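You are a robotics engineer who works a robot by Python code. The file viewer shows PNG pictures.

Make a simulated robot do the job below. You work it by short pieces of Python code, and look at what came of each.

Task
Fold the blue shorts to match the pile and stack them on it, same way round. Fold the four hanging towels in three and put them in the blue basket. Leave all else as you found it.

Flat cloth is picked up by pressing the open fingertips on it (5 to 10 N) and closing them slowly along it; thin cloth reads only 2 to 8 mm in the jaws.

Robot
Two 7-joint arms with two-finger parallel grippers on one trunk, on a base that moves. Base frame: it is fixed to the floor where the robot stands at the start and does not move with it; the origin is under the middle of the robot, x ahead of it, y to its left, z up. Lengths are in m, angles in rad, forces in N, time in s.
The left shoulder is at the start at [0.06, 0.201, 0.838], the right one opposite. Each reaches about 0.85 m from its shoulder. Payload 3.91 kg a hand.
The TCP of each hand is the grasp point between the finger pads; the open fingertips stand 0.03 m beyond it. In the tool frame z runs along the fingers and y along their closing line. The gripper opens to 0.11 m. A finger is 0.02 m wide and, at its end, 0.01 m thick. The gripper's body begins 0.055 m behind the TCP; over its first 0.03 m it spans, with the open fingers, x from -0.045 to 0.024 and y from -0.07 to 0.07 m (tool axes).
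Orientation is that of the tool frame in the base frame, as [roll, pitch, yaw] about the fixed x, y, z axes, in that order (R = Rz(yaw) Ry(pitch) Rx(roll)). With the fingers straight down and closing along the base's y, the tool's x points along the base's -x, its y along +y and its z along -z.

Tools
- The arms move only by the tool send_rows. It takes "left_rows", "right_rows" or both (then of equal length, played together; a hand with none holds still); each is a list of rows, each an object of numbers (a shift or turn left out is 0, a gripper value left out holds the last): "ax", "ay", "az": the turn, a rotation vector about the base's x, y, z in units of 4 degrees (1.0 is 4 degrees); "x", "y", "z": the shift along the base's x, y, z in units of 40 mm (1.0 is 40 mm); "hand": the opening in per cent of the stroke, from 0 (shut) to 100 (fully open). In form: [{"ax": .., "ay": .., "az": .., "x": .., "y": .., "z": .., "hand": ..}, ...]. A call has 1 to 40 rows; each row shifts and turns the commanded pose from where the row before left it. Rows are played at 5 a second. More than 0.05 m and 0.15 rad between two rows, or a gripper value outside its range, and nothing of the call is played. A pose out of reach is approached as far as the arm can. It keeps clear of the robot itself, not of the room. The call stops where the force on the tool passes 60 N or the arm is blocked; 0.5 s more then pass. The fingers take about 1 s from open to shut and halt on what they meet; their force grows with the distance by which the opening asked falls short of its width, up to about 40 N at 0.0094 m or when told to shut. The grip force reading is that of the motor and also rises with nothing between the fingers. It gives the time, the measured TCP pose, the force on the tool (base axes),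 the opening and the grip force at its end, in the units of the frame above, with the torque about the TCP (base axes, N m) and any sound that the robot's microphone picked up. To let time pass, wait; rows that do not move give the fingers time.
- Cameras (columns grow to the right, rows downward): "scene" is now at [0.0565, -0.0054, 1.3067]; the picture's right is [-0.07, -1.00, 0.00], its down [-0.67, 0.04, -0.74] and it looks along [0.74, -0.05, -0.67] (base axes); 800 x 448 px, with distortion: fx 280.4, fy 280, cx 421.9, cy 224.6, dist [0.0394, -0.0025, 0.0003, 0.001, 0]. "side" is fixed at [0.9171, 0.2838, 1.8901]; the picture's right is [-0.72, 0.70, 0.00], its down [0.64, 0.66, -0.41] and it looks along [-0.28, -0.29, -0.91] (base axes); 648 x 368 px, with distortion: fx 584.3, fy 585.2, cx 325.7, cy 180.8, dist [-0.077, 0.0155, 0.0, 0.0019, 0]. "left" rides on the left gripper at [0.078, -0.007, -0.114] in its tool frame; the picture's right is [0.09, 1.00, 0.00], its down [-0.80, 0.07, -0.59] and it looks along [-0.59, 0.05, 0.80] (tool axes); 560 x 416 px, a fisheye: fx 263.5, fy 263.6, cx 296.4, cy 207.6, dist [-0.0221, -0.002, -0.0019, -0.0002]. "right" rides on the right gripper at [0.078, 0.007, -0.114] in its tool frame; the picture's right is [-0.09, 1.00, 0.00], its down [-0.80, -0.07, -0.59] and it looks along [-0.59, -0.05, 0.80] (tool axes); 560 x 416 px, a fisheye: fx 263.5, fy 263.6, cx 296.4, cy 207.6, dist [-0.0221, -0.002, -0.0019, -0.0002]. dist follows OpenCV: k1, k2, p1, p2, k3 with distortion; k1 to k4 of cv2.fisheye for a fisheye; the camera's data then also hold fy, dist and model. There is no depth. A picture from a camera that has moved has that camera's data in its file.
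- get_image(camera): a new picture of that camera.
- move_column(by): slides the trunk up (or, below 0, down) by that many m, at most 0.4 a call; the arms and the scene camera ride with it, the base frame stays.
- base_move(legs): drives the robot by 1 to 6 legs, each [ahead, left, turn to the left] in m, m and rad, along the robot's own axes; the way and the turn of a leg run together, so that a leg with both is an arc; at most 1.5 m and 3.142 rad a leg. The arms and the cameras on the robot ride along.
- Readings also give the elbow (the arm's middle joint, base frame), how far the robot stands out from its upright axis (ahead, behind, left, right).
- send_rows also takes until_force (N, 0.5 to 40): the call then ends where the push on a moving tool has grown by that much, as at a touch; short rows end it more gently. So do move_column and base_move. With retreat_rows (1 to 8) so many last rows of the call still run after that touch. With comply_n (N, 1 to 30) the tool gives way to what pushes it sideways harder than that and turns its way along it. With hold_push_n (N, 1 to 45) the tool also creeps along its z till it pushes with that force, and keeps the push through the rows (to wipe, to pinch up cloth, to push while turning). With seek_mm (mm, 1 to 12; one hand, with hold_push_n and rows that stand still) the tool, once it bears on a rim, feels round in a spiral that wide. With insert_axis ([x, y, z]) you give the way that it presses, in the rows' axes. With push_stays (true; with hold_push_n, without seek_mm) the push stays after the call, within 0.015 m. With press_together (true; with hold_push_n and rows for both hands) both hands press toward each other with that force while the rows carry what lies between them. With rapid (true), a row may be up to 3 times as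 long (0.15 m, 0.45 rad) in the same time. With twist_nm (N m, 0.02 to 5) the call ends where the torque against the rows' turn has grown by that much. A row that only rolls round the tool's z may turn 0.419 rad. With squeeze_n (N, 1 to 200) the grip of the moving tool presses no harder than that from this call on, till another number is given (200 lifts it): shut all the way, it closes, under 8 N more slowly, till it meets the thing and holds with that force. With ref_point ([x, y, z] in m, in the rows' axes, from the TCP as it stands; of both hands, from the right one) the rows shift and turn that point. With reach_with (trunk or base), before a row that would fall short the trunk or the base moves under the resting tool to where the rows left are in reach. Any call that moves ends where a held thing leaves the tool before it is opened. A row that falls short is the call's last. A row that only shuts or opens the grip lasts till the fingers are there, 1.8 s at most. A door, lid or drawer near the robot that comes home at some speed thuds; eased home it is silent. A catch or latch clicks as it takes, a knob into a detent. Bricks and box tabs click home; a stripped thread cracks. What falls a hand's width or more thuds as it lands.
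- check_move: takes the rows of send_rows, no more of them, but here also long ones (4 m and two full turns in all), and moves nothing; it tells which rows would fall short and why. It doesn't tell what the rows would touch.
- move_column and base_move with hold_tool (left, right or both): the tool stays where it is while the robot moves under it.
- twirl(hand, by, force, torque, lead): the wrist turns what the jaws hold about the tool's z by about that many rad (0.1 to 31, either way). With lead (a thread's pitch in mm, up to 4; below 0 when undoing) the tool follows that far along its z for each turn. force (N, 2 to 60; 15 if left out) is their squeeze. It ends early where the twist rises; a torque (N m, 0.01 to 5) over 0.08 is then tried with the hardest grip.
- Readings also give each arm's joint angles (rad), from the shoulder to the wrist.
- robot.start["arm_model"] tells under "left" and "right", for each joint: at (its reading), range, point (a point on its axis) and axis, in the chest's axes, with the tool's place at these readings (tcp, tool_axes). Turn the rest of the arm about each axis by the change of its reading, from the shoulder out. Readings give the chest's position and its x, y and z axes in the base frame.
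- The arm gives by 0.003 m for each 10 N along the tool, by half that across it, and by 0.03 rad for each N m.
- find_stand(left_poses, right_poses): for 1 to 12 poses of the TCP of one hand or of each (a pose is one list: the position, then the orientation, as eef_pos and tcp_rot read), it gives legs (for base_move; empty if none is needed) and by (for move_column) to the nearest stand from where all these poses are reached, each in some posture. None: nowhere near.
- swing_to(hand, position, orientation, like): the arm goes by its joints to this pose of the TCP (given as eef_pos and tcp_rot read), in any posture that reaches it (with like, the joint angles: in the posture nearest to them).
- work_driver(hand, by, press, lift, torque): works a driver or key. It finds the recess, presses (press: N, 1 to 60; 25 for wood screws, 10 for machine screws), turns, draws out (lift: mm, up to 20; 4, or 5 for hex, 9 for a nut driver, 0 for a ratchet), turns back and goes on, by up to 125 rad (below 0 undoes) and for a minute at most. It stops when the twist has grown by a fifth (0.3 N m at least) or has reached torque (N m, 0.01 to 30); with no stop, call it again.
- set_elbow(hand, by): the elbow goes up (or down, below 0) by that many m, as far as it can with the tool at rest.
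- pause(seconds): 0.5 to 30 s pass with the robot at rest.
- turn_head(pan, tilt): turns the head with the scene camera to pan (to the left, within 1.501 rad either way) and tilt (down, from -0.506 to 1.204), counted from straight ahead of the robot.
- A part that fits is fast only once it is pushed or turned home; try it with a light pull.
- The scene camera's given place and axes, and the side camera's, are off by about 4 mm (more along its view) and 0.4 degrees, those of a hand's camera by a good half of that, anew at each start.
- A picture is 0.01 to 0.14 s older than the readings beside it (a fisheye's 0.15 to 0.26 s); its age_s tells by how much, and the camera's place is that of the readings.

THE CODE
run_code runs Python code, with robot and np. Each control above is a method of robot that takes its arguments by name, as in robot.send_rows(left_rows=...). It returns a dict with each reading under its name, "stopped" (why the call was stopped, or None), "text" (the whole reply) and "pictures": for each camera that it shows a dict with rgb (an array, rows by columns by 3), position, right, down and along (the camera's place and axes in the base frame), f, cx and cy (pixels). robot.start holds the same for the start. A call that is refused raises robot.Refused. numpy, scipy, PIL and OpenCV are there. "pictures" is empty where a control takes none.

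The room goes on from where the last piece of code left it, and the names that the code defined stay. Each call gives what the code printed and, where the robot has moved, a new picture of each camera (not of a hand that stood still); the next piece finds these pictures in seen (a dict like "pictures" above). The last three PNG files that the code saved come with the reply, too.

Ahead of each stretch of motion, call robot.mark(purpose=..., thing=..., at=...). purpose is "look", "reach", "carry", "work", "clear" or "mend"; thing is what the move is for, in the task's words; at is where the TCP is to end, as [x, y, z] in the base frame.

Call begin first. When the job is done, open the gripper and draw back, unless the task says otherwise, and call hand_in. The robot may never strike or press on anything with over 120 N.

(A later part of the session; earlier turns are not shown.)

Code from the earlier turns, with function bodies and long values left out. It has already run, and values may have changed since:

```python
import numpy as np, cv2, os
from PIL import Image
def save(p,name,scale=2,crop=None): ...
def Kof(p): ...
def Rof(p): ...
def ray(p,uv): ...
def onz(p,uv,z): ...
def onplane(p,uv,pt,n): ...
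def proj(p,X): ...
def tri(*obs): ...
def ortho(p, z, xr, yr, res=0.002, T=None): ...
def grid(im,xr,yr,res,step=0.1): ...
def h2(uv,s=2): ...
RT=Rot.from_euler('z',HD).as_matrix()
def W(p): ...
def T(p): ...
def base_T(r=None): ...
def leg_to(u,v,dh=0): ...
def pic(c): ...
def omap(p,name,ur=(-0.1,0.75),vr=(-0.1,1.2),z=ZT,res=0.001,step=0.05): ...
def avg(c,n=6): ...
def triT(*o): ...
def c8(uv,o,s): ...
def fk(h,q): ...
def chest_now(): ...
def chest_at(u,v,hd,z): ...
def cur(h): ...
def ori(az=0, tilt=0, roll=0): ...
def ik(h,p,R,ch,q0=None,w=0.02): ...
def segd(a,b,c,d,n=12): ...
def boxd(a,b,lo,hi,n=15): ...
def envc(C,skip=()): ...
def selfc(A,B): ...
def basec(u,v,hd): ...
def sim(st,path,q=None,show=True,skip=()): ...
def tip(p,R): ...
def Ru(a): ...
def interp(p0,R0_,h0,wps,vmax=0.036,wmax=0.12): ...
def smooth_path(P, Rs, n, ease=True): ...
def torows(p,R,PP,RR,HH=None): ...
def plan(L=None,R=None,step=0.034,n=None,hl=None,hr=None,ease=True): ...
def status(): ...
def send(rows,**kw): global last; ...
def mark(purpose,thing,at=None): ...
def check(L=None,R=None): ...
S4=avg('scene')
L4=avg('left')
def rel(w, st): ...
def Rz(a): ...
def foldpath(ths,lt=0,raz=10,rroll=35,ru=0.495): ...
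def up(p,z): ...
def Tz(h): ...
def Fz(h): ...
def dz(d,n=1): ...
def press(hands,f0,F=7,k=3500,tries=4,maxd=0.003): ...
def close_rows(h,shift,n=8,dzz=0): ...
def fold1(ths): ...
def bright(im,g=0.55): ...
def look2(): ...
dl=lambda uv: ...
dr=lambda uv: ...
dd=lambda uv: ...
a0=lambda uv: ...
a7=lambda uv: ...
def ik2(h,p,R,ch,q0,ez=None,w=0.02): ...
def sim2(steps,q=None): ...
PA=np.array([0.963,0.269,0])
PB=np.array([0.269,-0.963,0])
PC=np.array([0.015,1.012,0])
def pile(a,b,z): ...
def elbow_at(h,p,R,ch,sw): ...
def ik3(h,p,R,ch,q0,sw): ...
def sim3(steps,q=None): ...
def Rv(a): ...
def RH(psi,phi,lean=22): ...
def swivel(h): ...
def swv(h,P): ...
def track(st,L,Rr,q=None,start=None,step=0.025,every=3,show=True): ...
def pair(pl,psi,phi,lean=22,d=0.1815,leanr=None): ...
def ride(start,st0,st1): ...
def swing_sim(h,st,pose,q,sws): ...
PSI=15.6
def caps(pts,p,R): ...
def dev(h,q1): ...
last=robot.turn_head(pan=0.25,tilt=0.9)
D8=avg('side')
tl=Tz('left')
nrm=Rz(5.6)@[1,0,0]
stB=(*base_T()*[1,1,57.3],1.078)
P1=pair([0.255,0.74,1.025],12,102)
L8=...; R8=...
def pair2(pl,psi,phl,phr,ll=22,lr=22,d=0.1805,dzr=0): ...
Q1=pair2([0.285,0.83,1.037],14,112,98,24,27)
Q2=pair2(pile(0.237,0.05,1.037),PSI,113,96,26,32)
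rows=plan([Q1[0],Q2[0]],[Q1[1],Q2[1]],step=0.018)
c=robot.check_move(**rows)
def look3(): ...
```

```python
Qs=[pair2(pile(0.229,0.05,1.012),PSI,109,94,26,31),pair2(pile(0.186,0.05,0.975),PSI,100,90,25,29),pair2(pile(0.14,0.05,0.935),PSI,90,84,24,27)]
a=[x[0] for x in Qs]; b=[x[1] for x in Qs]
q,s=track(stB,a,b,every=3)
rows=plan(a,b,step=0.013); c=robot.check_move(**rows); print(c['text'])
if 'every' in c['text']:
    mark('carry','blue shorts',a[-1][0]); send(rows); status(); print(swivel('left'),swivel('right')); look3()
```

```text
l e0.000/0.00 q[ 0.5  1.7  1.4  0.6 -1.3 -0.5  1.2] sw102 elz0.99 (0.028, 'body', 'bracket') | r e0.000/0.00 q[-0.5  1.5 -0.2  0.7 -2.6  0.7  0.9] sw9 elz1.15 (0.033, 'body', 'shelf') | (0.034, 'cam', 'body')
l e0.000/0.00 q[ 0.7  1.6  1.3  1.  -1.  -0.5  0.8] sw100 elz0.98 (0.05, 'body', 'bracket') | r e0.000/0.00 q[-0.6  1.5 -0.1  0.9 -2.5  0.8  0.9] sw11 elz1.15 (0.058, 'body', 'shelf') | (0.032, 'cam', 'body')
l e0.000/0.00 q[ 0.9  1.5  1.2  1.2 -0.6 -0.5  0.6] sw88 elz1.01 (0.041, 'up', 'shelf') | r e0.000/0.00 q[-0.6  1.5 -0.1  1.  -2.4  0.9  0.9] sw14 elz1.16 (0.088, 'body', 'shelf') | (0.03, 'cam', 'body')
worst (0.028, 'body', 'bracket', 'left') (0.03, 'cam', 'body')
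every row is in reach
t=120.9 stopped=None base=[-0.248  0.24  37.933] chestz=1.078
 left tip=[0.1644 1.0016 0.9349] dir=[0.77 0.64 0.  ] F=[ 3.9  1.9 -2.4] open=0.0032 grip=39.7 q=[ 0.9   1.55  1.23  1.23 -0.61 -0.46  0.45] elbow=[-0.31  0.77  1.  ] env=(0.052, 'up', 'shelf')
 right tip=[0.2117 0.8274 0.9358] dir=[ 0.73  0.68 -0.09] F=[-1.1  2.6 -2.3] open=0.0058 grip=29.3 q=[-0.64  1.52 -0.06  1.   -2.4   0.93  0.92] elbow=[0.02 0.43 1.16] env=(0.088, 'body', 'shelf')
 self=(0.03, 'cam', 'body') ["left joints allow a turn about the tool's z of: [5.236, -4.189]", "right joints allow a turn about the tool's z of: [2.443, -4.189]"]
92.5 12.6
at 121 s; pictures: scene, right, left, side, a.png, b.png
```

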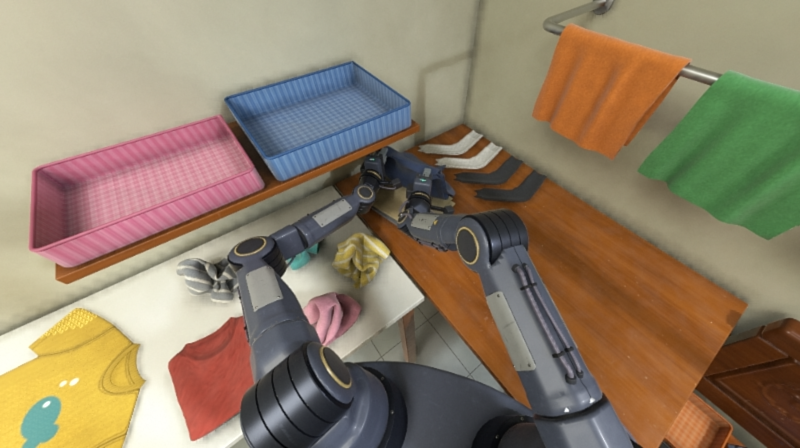

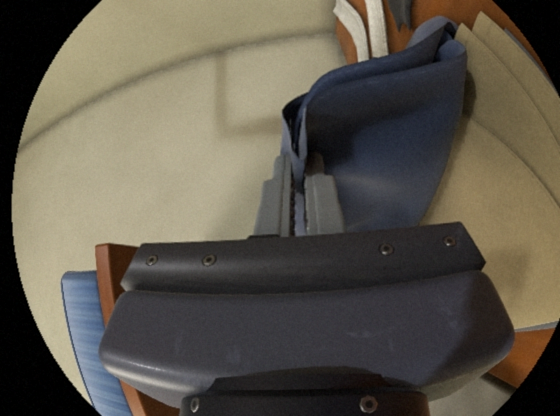

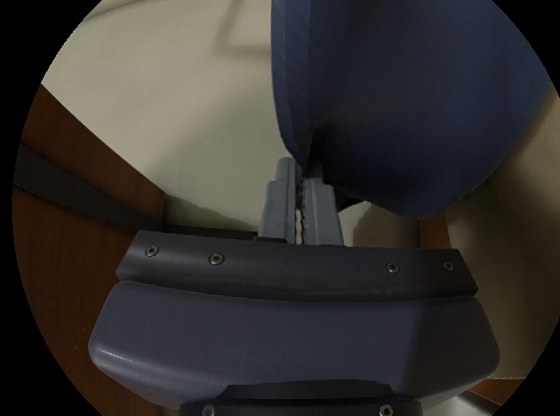

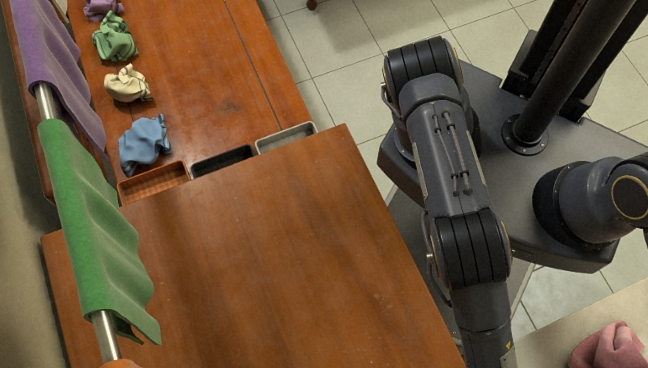

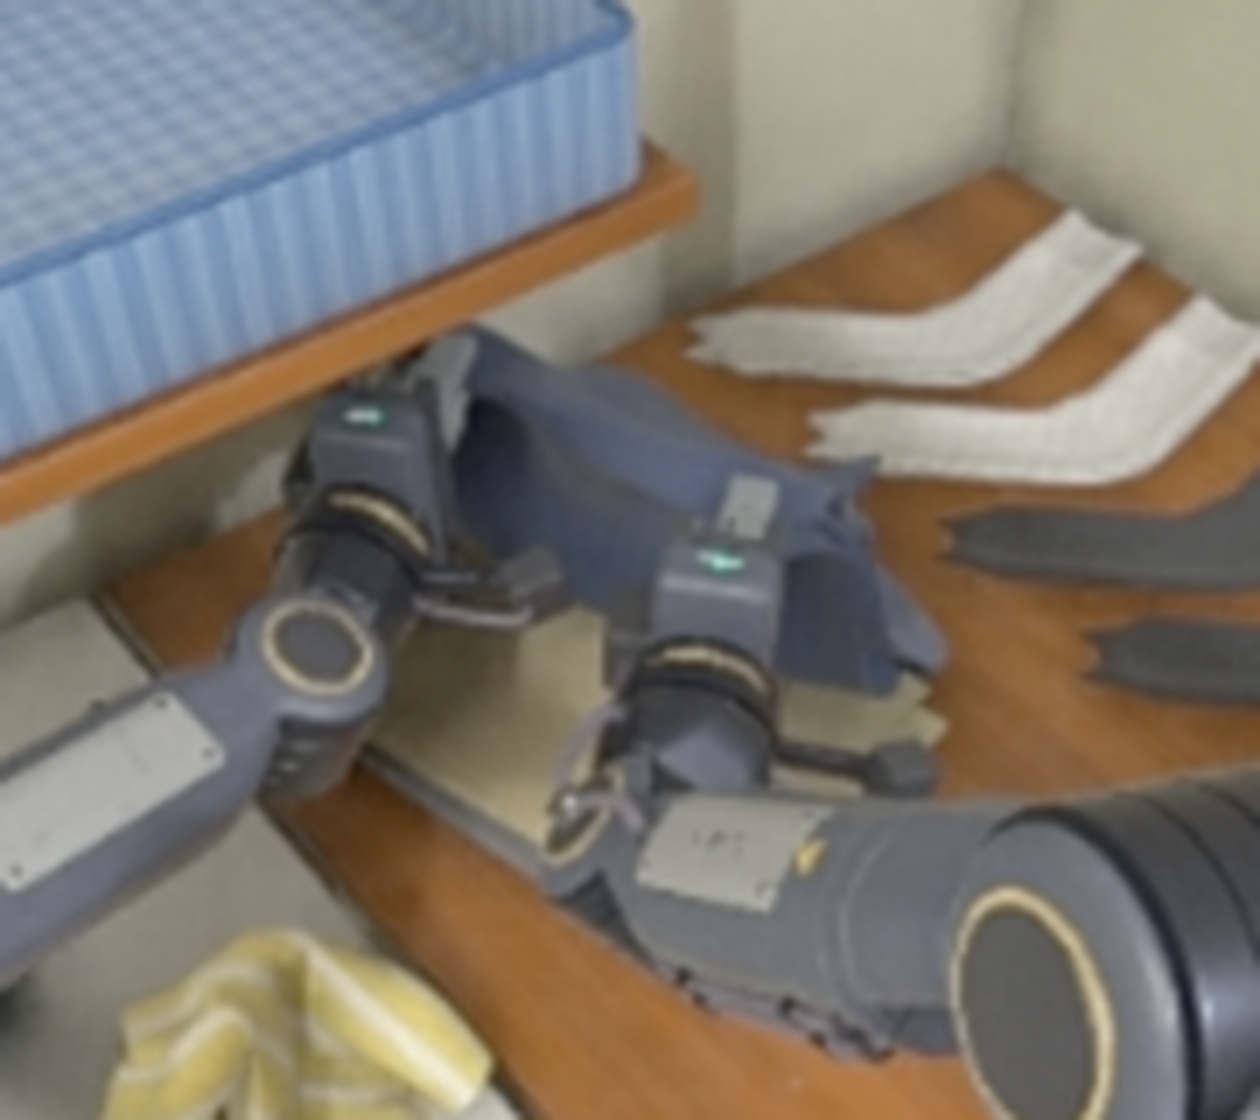

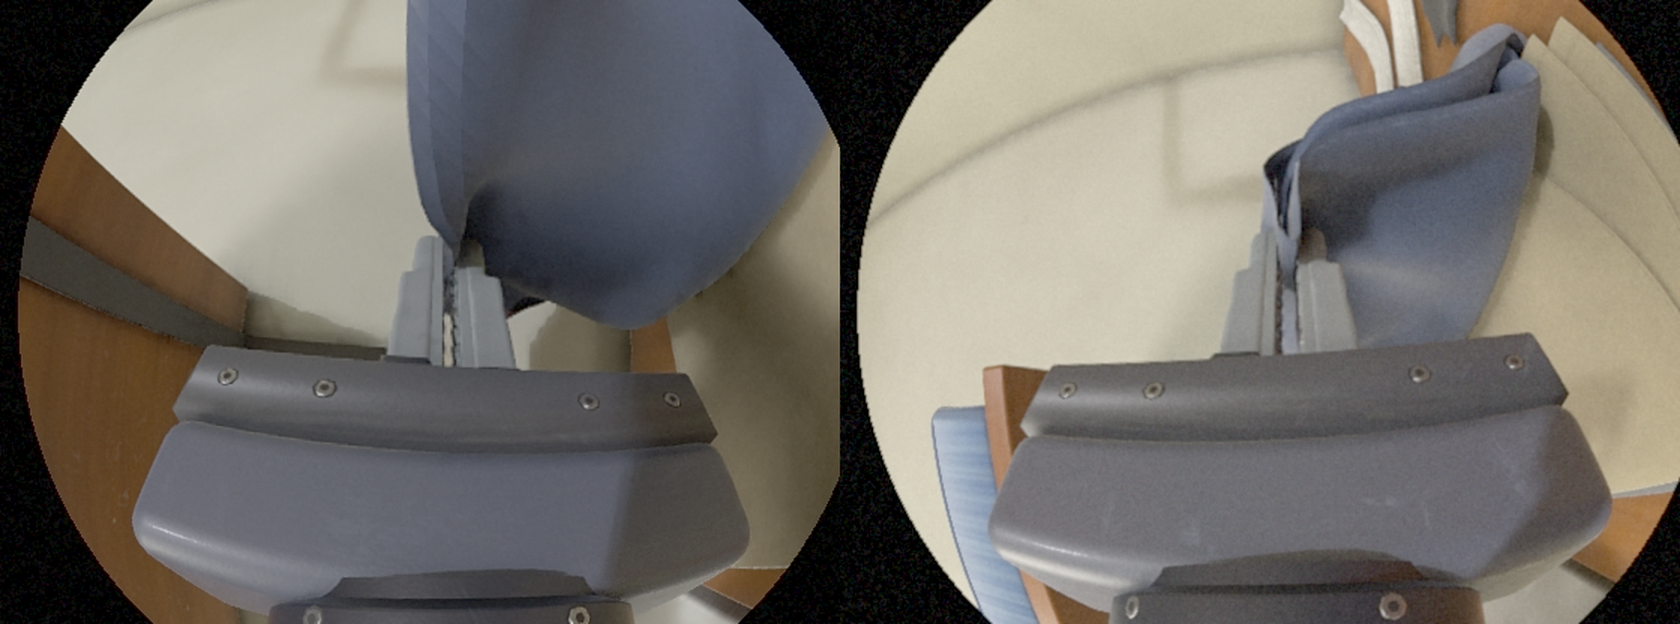

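```python
def pmap(p,z=0.808,res=0.0007):
    ar=(-0.08,0.38); br=(-0.40,0.08)
    im=ortho(p,z,ar,br,res,lambda P:W(PC+P[:,:1]*PA-P[:,1:2]*PB+P[:,2:3]*np.array([0,0,1.])))
    return grid(bright(im,0.7),ar,br,res,0.05)
Image.fromarray(np.hstack([pmap(S4,0.803),pmap(avg('scene'))])).save('a.png')
Image.fromarray(np.hstack([pmap(L4,0.803),pmap(avg('right'))])).save('b.png')
Qs=[pair2(pile(0.085,0.05,0.878),PSI,76,74,23,25),pair2(pile(0.035,0.05,0.826),PSI,58,58,22,22)]
a=[x[0] for x in Qs]; b=[x[1] for x in Qs]
for sw in (110,120):
    q={h:np.array(last[h+'_joint angles']) for h in ('left','right')}; q['left']=swing_sim('left',stB,cur('left'),q['left'],[sw])
    track(stB,a,b,q,every=3)
```

```text
sw 110 e0.000/0.00 [ 0.92  1.71  1.49  1.19 -0.53 -0.34  0.09] [-0.31  0.74  0.94] (0.081, 'body', 'shelf')
l e0.000/0.00 q[ 1.   1.6  1.3  1.3 -0.3 -0.4  0. ] sw97 elz0.98 (0.072, 'up', 'shelf') | r e0.000/0.00 q[-0.7  1.6 -0.   1.  -2.3  0.9  0.9] sw15 elz1.15 (0.11, 'body', 'shelf') | (0.029, 'cam', 'body')
l e0.000/0.00 q[ 1.   1.4  1.1  1.4 -0.  -0.4 -0. ] sw80 elz1.04 (0.019, 'up', 'shelf') | r e0.000/0.00 q[-0.7  1.6  0.1  1.  -2.2  0.9  0.8] sw20 elz1.15 (0.137, 'body', 'shelf') | (0.027, 'cam', 'body')
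l e0.000/0.00 q[ 1.   1.2  0.8  1.5  0.2 -0.4 -0.1] sw63 elz1.10 (-0.008, 'fore', 'shelf') | r e0.000/0.00 q[-0.7  1.6  0.2  1.  -2.   0.9  0.8] sw26 elz1.15 (0.155, 'body', 'shelf') | (0.024, 'cam', 'body')
worst (-0.008, 'fore', 'shelf', 'left') (0.024, 'cam', 'body')
  sw 120 e0.000/0.00 [ 0.92  1.81  1.63  1.19 -0.4  -0.3  -0.19] [-0.3   0.73  0.91] (0.081, 'body', 'shelf')
l e0.000/0.00 q[ 1.   1.7  1.4  1.3 -0.2 -0.4 -0.2] sw106 elz0.95 (0.1, 'body', 'shelf') | r e0.000/0.00 q[-0.7  1.6 -0.   1.  -2.3  0.9  0.9] sw15 elz1.15 (0.11, 'body', 'shelf') | (0.029, 'cam', 'body')
l e0.000/0.00 q[ 1.1  1.5  1.2  1.4  0.1 -0.4 -0.3] sw89 elz1.00 (0.047, 'up', 'shelf') | r e0.000/0.00 q[-0.7  1.6  0.1  1.  -2.2  0.9  0.8] sw20 elz1.15 (0.137, 'body', 'shelf') | (0.027, 'cam', 'body')
l e0.000/0.00 q[ 1.   1.3  1.   1.5  0.3 -0.4 -0.3] sw72 elz1.07 (0.0, 'up', 'shelf') | r e0.000/0.00 q[-0.7  1.6  0.2  1.  -2.   0.9  0.8] sw26 elz1.15 (0.155, 'body', 'shelf') | (0.024, 'cam', 'body')
worst (0.0, 'up', 'shelf', 'left') (0.024, 'cam', 'body')
at 121 s; pictures: a.png, b.png
```

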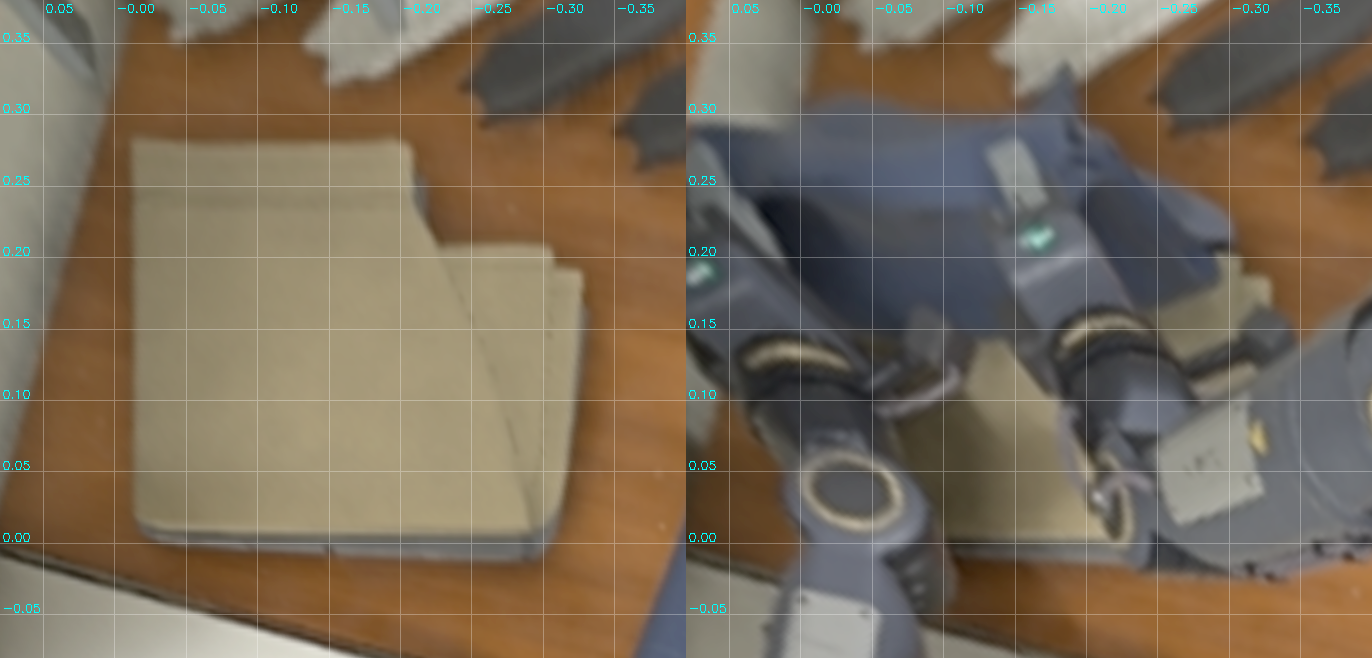

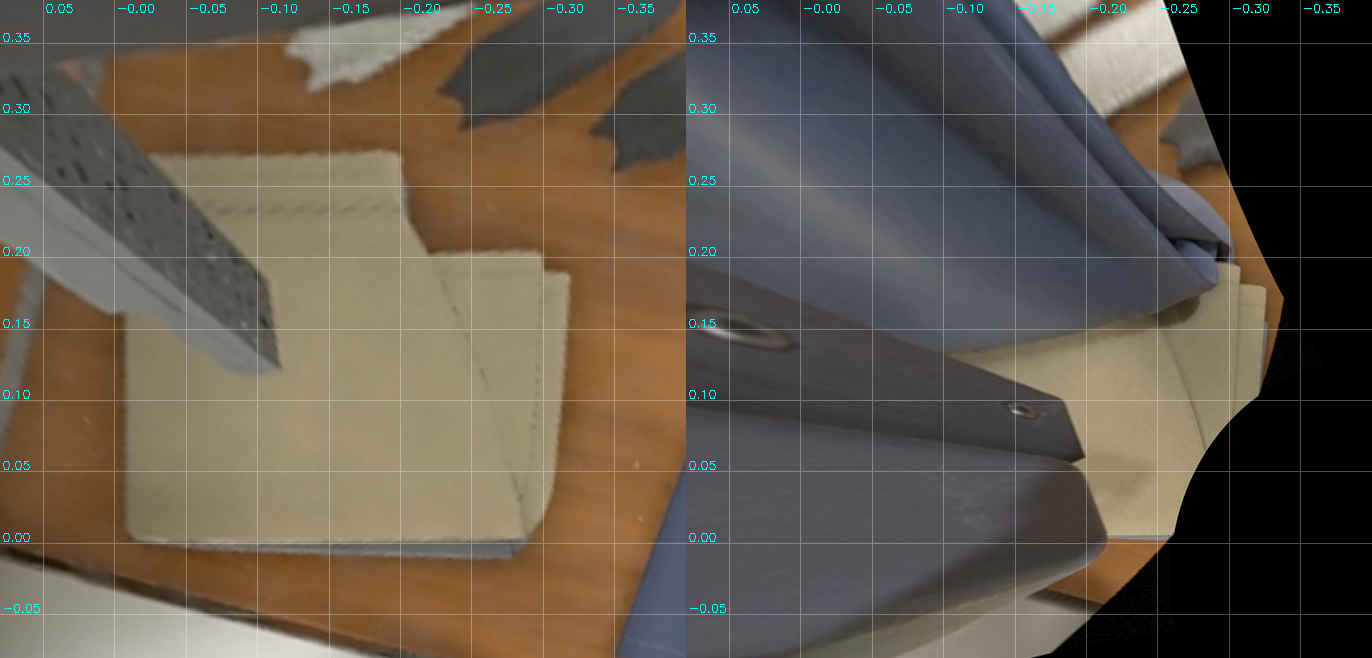

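```python
last=robot.set_elbow(hand='left',by=-0.085); print(swivel('left'))
Qs=[pair2(pile(0.09,0.058,0.878),PSI,78,76,23,25),pair2(pile(0.042,0.062,0.824),PSI,67,67,22,22)]
a=[x[0] for x in Qs]; b=[x[1] for x in Qs]
q,s=track(stB,a,b,every=2)
rows=plan(a,b,step=0.013); c=robot.check_move(**rows); print(c['text'])
if 'every' in c['text']:
    mark('carry','blue shorts',a[-1][0]); send(rows); status(); print(swivel('left'),swivel('right')); look3()
    Image.fromarray(np.hstack([pmap(avg('scene'),0.812),pmap(avg('right'),0.812)])).save('c.png')
```

```text
120.4
l e0.000/0.00 q[ 1.   1.8  1.6  1.2 -0.3 -0.3 -0.2] sw115 elz0.92 (0.089, 'body', 'shelf') | r e0.000/0.00 q[-0.6  1.5 -0.   1.  -2.4  0.9  0.9] sw14 elz1.16 (0.1, 'body', 'shelf') | (0.029, 'cam', 'body')
l e0.000/0.00 q[ 1.   1.7  1.4  1.3 -0.1 -0.4 -0.3] sw105 elz0.95 (0.103, 'fore', 'shelf') | r e0.000/0.00 q[-0.7  1.6 -0.   1.  -2.3  1.   0.9] sw16 elz1.15 (0.126, 'body', 'shelf') | (0.028, 'cam', 'body')
l e0.000/0.00 q[ 1.1  1.6  1.3  1.4 -0.  -0.4 -0.3] sw97 elz0.97 (0.083, 'up', 'shelf') | r e0.000/0.00 q[-0.7  1.6  0.   1.1 -2.2  1.   0.9] sw18 elz1.14 (0.15, 'body', 'shelf') | (0.026, 'cam', 'body')
l e0.000/0.00 q[ 1.1  1.5  1.2  1.5  0.1 -0.4 -0.3] sw90 elz0.99 (0.063, 'up', 'shelf') | r e0.000/0.00 q[-0.7  1.6  0.1  1.1 -2.2  1.   0.9] sw22 elz1.13 (0.173, 'body', 'shelf') | (0.024, 'cam', 'body')
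worst (0.063, 'up', 'shelf', 'left') (0.024, 'cam', 'body')
every row is in reach
t=125.8 stopped=None base=[-0.247  0.24  37.933] chestz=1.078
 left tip=[0.0729 0.9621 0.826 ] dir=[ 0.72  0.58 -0.37] F=[4.8 1.5 2.3] open=0.0032 grip=40.1 q=[ 1.14  1.51  1.18  1.51  0.09 -0.46 -0.35] elbow=[-0.39  0.76  0.99] env=(0.059, 'up', 'shelf')
 right tip=[0.1206 0.7896 0.8246] dir=[ 0.72  0.59 -0.36] F=[0.3 1.3 0.2] open=0.0058 grip=28.7 q=[-0.7   1.61  0.08  1.09 -2.15  1.    0.92] elbow=[-0.    0.44  1.14] env=(0.173, 'body', 'shelf')
 self=(0.023, 'cam', 'body') ["left joints allow a turn about the tool's z of: [5.236, -4.363]", "right joints allow a turn about the tool's z of: [2.443, -4.014]"]
89.7 20.5
at 126 s; pictures: scene, right, left, side, a.png, b.png, c.png
```

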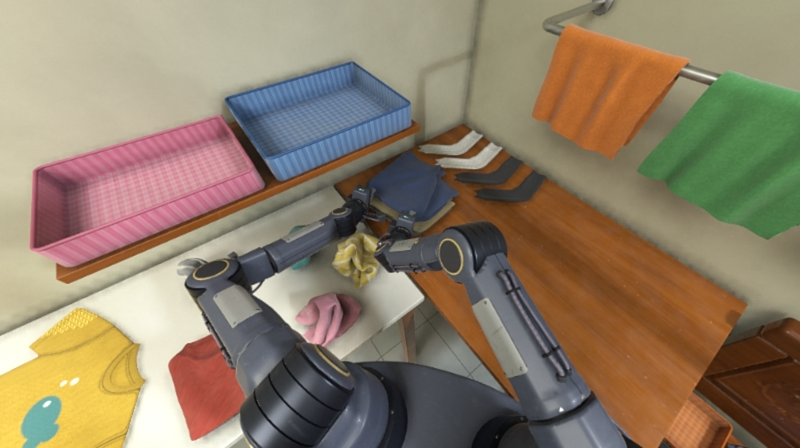

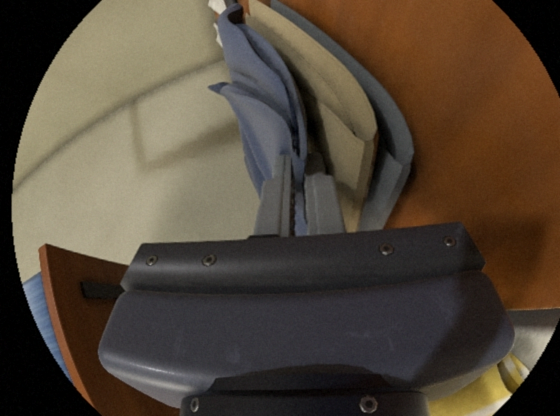

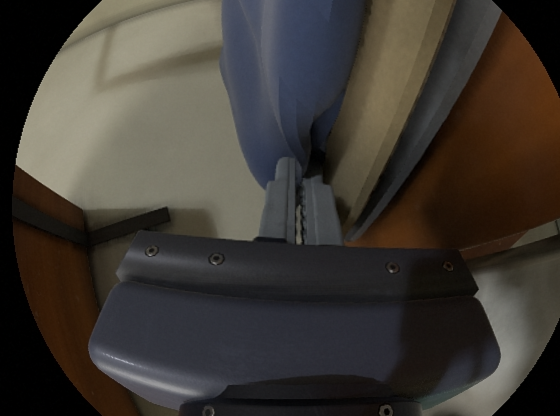

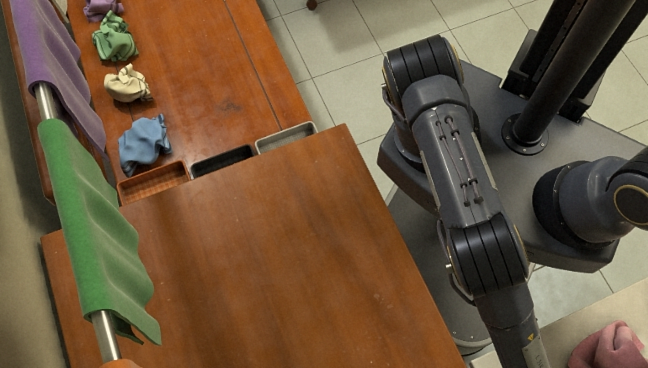

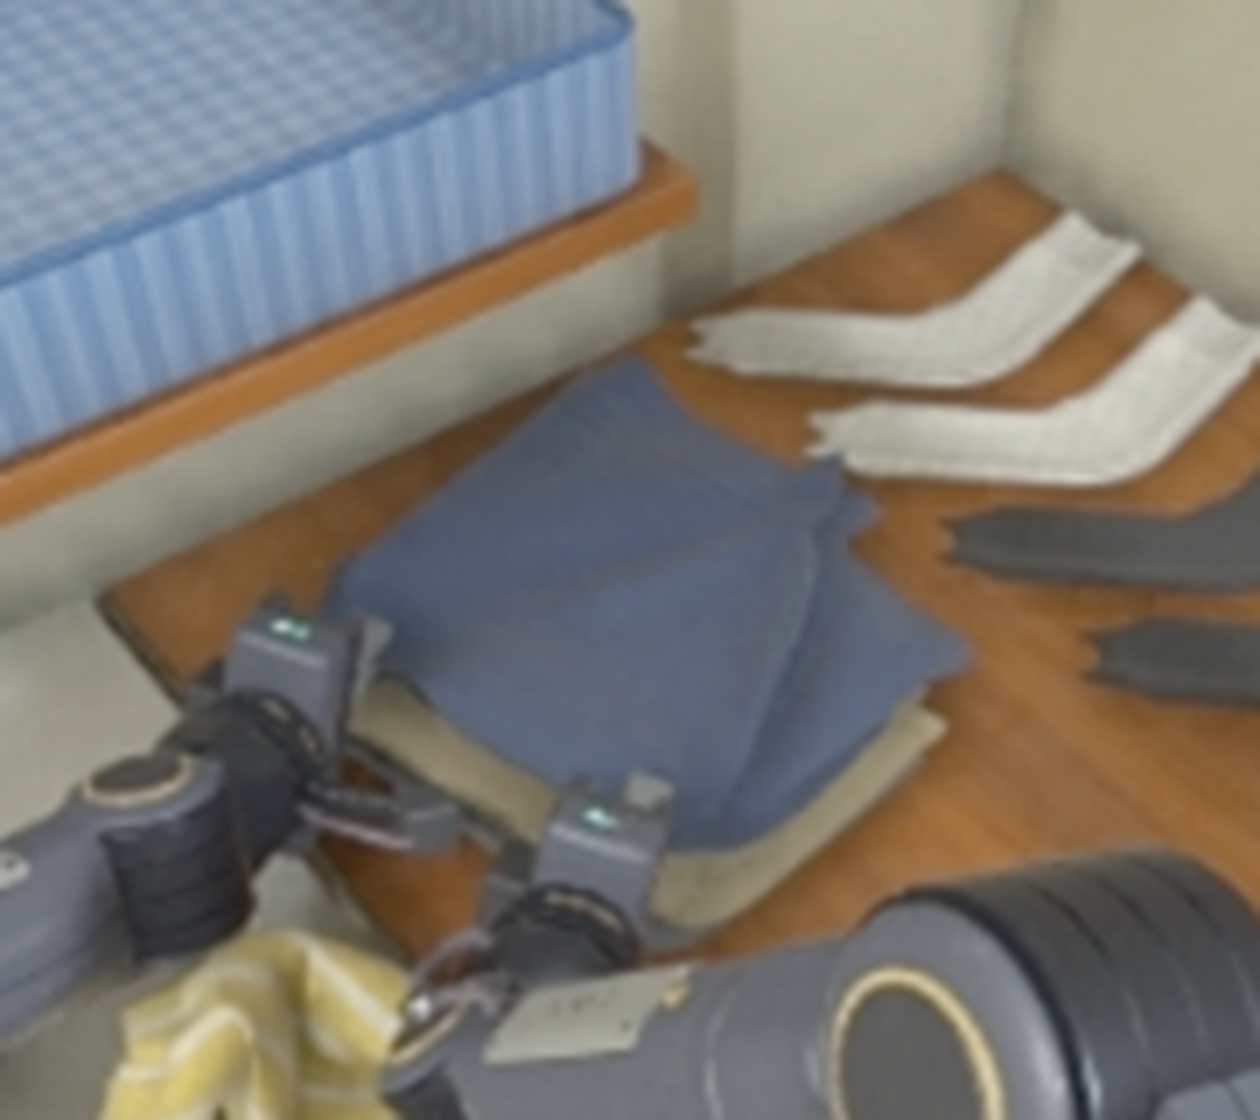

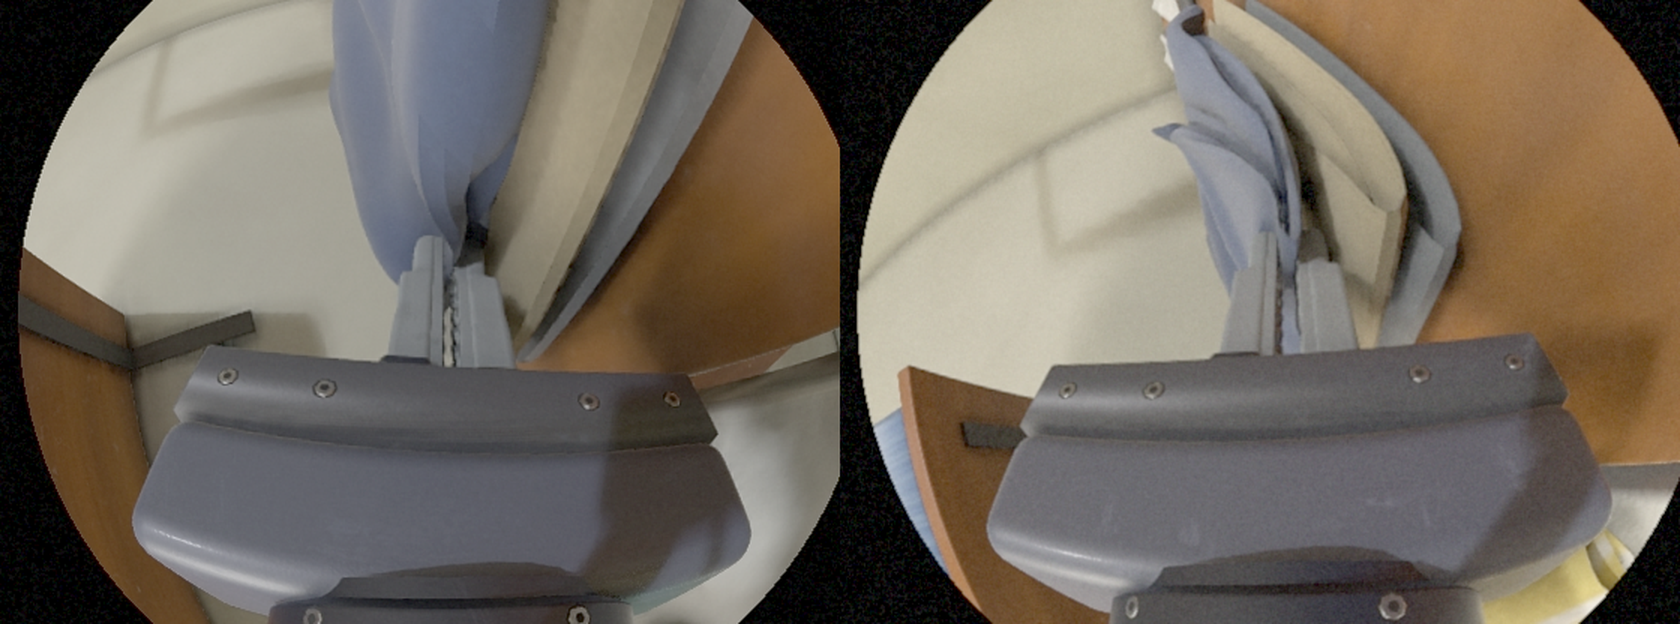

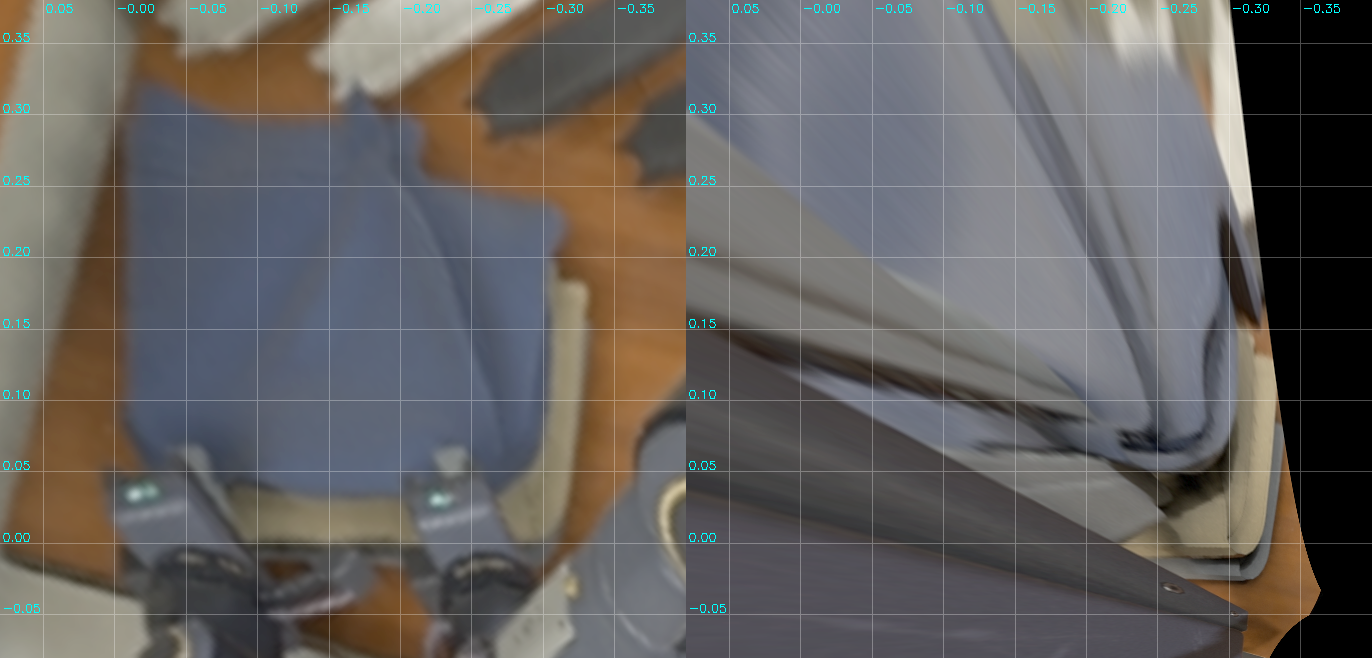

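```python
Qs=[pair2(pile(0.039,0.063,0.830),PSI,67,67,22,22),pair2(pile(0.019,0.068,0.830),PSI,68,68,22,22)]
a=[x[0] for x in Qs]; b=[x[1] for x in Qs]
mark('carry','blue shorts',a[-1][0]); send(plan(a,b,n=5)); status(); print(swivel('left'),swivel('right'))
Image.fromarray(np.hstack([pmap(S4,0.812),pmap(avg('scene'),0.822)])).save('c.png')
```

```text
t=127.2 stopped=None base=[-0.248  0.24  37.933] chestz=1.078
 left tip=[0.0507 0.9528 0.8274] dir=[ 0.72  0.6  -0.35] F=[ 3.4  2.4 -2.1] open=0.0032 grip=40.2 q=[ 1.22  1.53  1.2   1.59  0.03 -0.48 -0.34] elbow=[-0.42  0.75  0.98] env=(0.071, 'up', 'shelf')
 right tip=[0.0998 0.7786 0.8296] dir=[ 0.73  0.59 -0.35] F=[-0.1  2.2 -2.1] open=0.0058 grip=29.2 q=[-0.73  1.59  0.11  1.17 -2.17  1.07  0.95] elbow=[-0.01  0.44  1.15] env=(0.174, 'body', 'shelf')
 self=(0.024, 'cam', 'body') ["left joints allow a turn about the tool's z of: [5.236, -4.363]", "right joints allow a turn about the tool's z of: [2.443, -4.014]"]
91.6 21.8
at 127 s; pictures: scene, right, left, side, c.png
```

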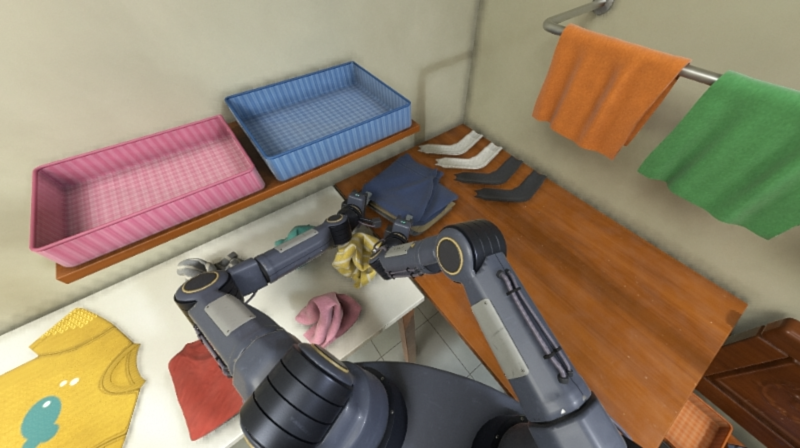

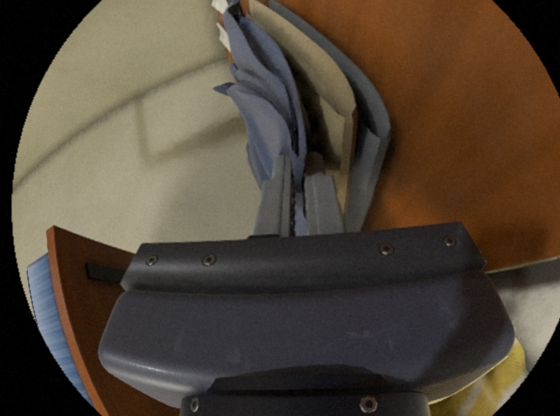

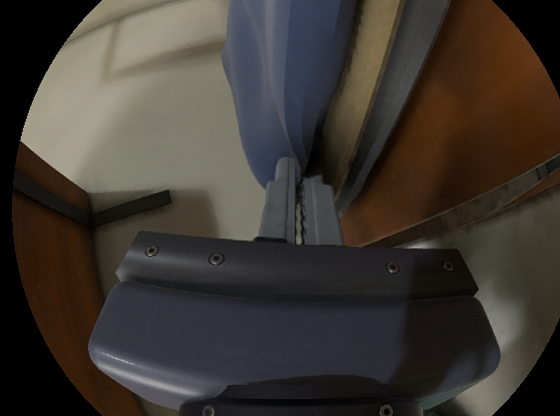

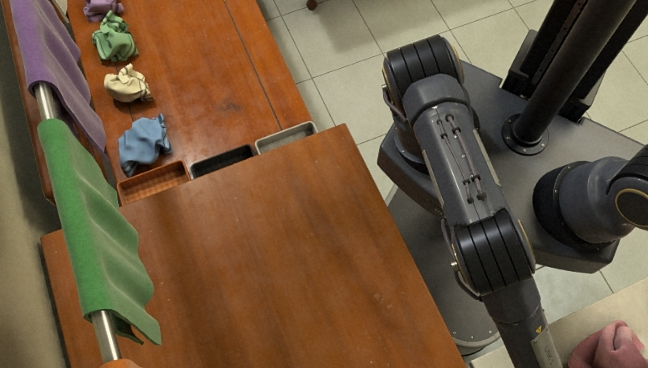

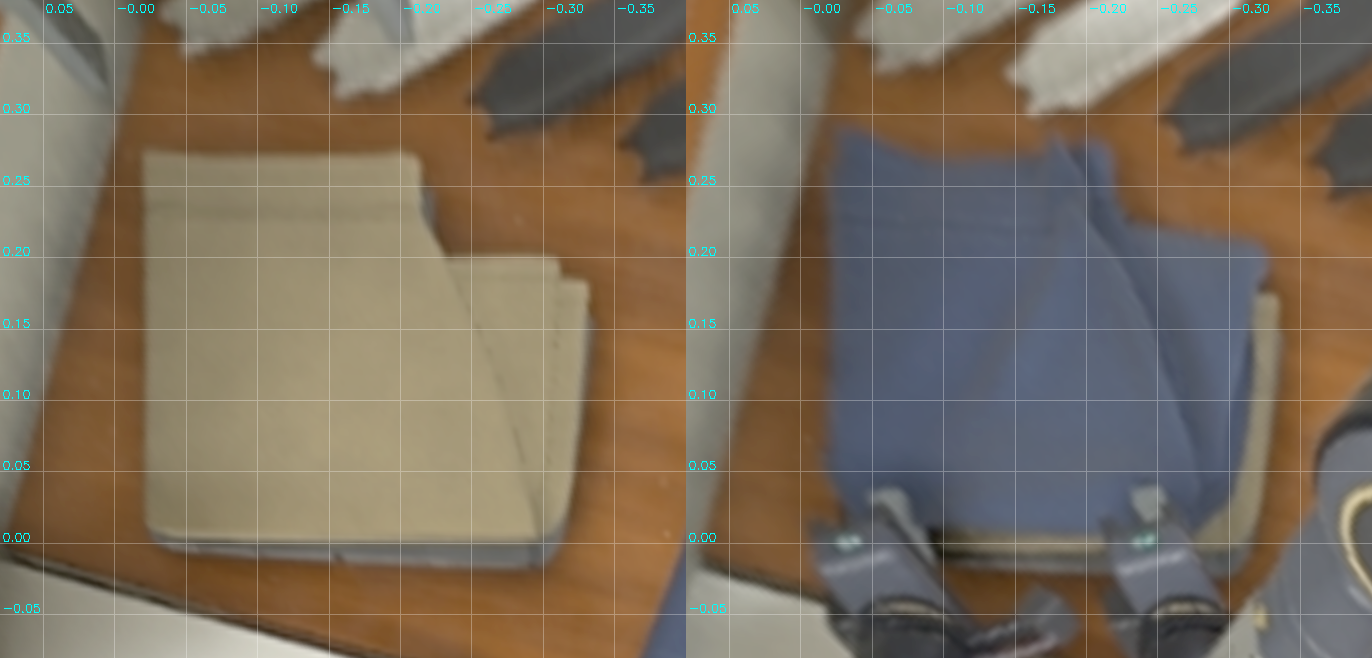

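```python
Qs=[pair2(pile(0.017,0.068,0.836),PSI,68,68),pair2(pile(-0.018,0.070,0.843),PSI,62,62),pair2(pile(-0.035,0.10,0.875),PSI,58,58)]
a=[x[0] for x in Qs]; b=[x[1] for x in Qs]
q,s=track(stB,a,b,every=2)
rows=plan(a,b,n=9)
for k in rows: rows[k]=[dict(z=0.1,hand=17.0)]+rows[k]
for k in rows:
    rows[k][1]['z']-=0.05; rows[k][2]['z']-=0.05
mark('clear','blue shorts',a[-1][0]); send(rows); status(); print(swivel('left'),swivel('right'))
Image.fromarray(np.hstack([pmap(S4,0.812),pmap(avg('scene'),0.822)])).save('c.png'); look3()
```

```text
l e0.000/0.00 q[ 1.2  1.5  1.2  1.6  0.1 -0.5 -0.3] sw88 elz1.00 (0.053, 'up', 'shelf') | r e0.000/0.00 q[-0.7  1.6  0.1  1.2 -2.1  1.1  0.9] sw23 elz1.16 (0.166, 'body', 'shelf') | (0.024, 'cam', 'body')
l e0.000/0.00 q[ 1.2  1.3  1.1  1.7  0.2 -0.5 -0.4] sw80 elz1.05 (0.022, 'up', 'shelf') | r e0.000/0.00 q[-0.7  1.5  0.2  1.3 -2.1  1.1  0.9] sw26 elz1.18 (0.16, 'body', 'shelf') | (0.025, 'cam', 'body')
l e0.000/0.00 q[ 1.2  1.2  1.1  1.8  0.4 -0.6 -0.4] sw75 elz1.10 (0.013, 'up', 'shelf') | r e0.000/0.00 q[-0.7  1.4  0.2  1.4 -2.   1.1  0.9] sw27 elz1.22 (0.155, 'body', 'shelf') | (0.024, 'cam', 'body')
worst (0.013, 'up', 'shelf', 'left') (0.024, 'cam', 'body')
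t=129.8 stopped=None base=[-0.247  0.24  37.933] chestz=1.077
 left tip=[0.0081 0.9065 0.8751] dir=[ 0.66  0.57 -0.49] F=[ 2.2  2.5 -2.5] open=0.0191 grip=0.0 q=[ 1.24  1.18  1.12  1.88  0.36 -0.62 -0.36] elbow=[-0.44  0.75  1.1 ] env=(0.008, 'up', 'shelf')
 right tip=[0.0559 0.7327 0.8744] dir=[ 0.66  0.57 -0.49] F=[-0.9  1.4 -1.6] open=0.0187 grip=0.1 q=[-0.74  1.35  0.21  1.46 -2.04  1.07  0.96] elbow=[0.   0.41 1.22] env=(0.155, 'body', 'shelf')
 self=(0.024, 'cam', 'body') ["left joints allow a turn about the tool's z of: [5.236, -4.538]", "right joints allow a turn about the tool's z of: [2.618, -4.014]"]
75.1 25.9
at 130 s; pictures: scene, right, left, side, c.png, a.png, b.png
```

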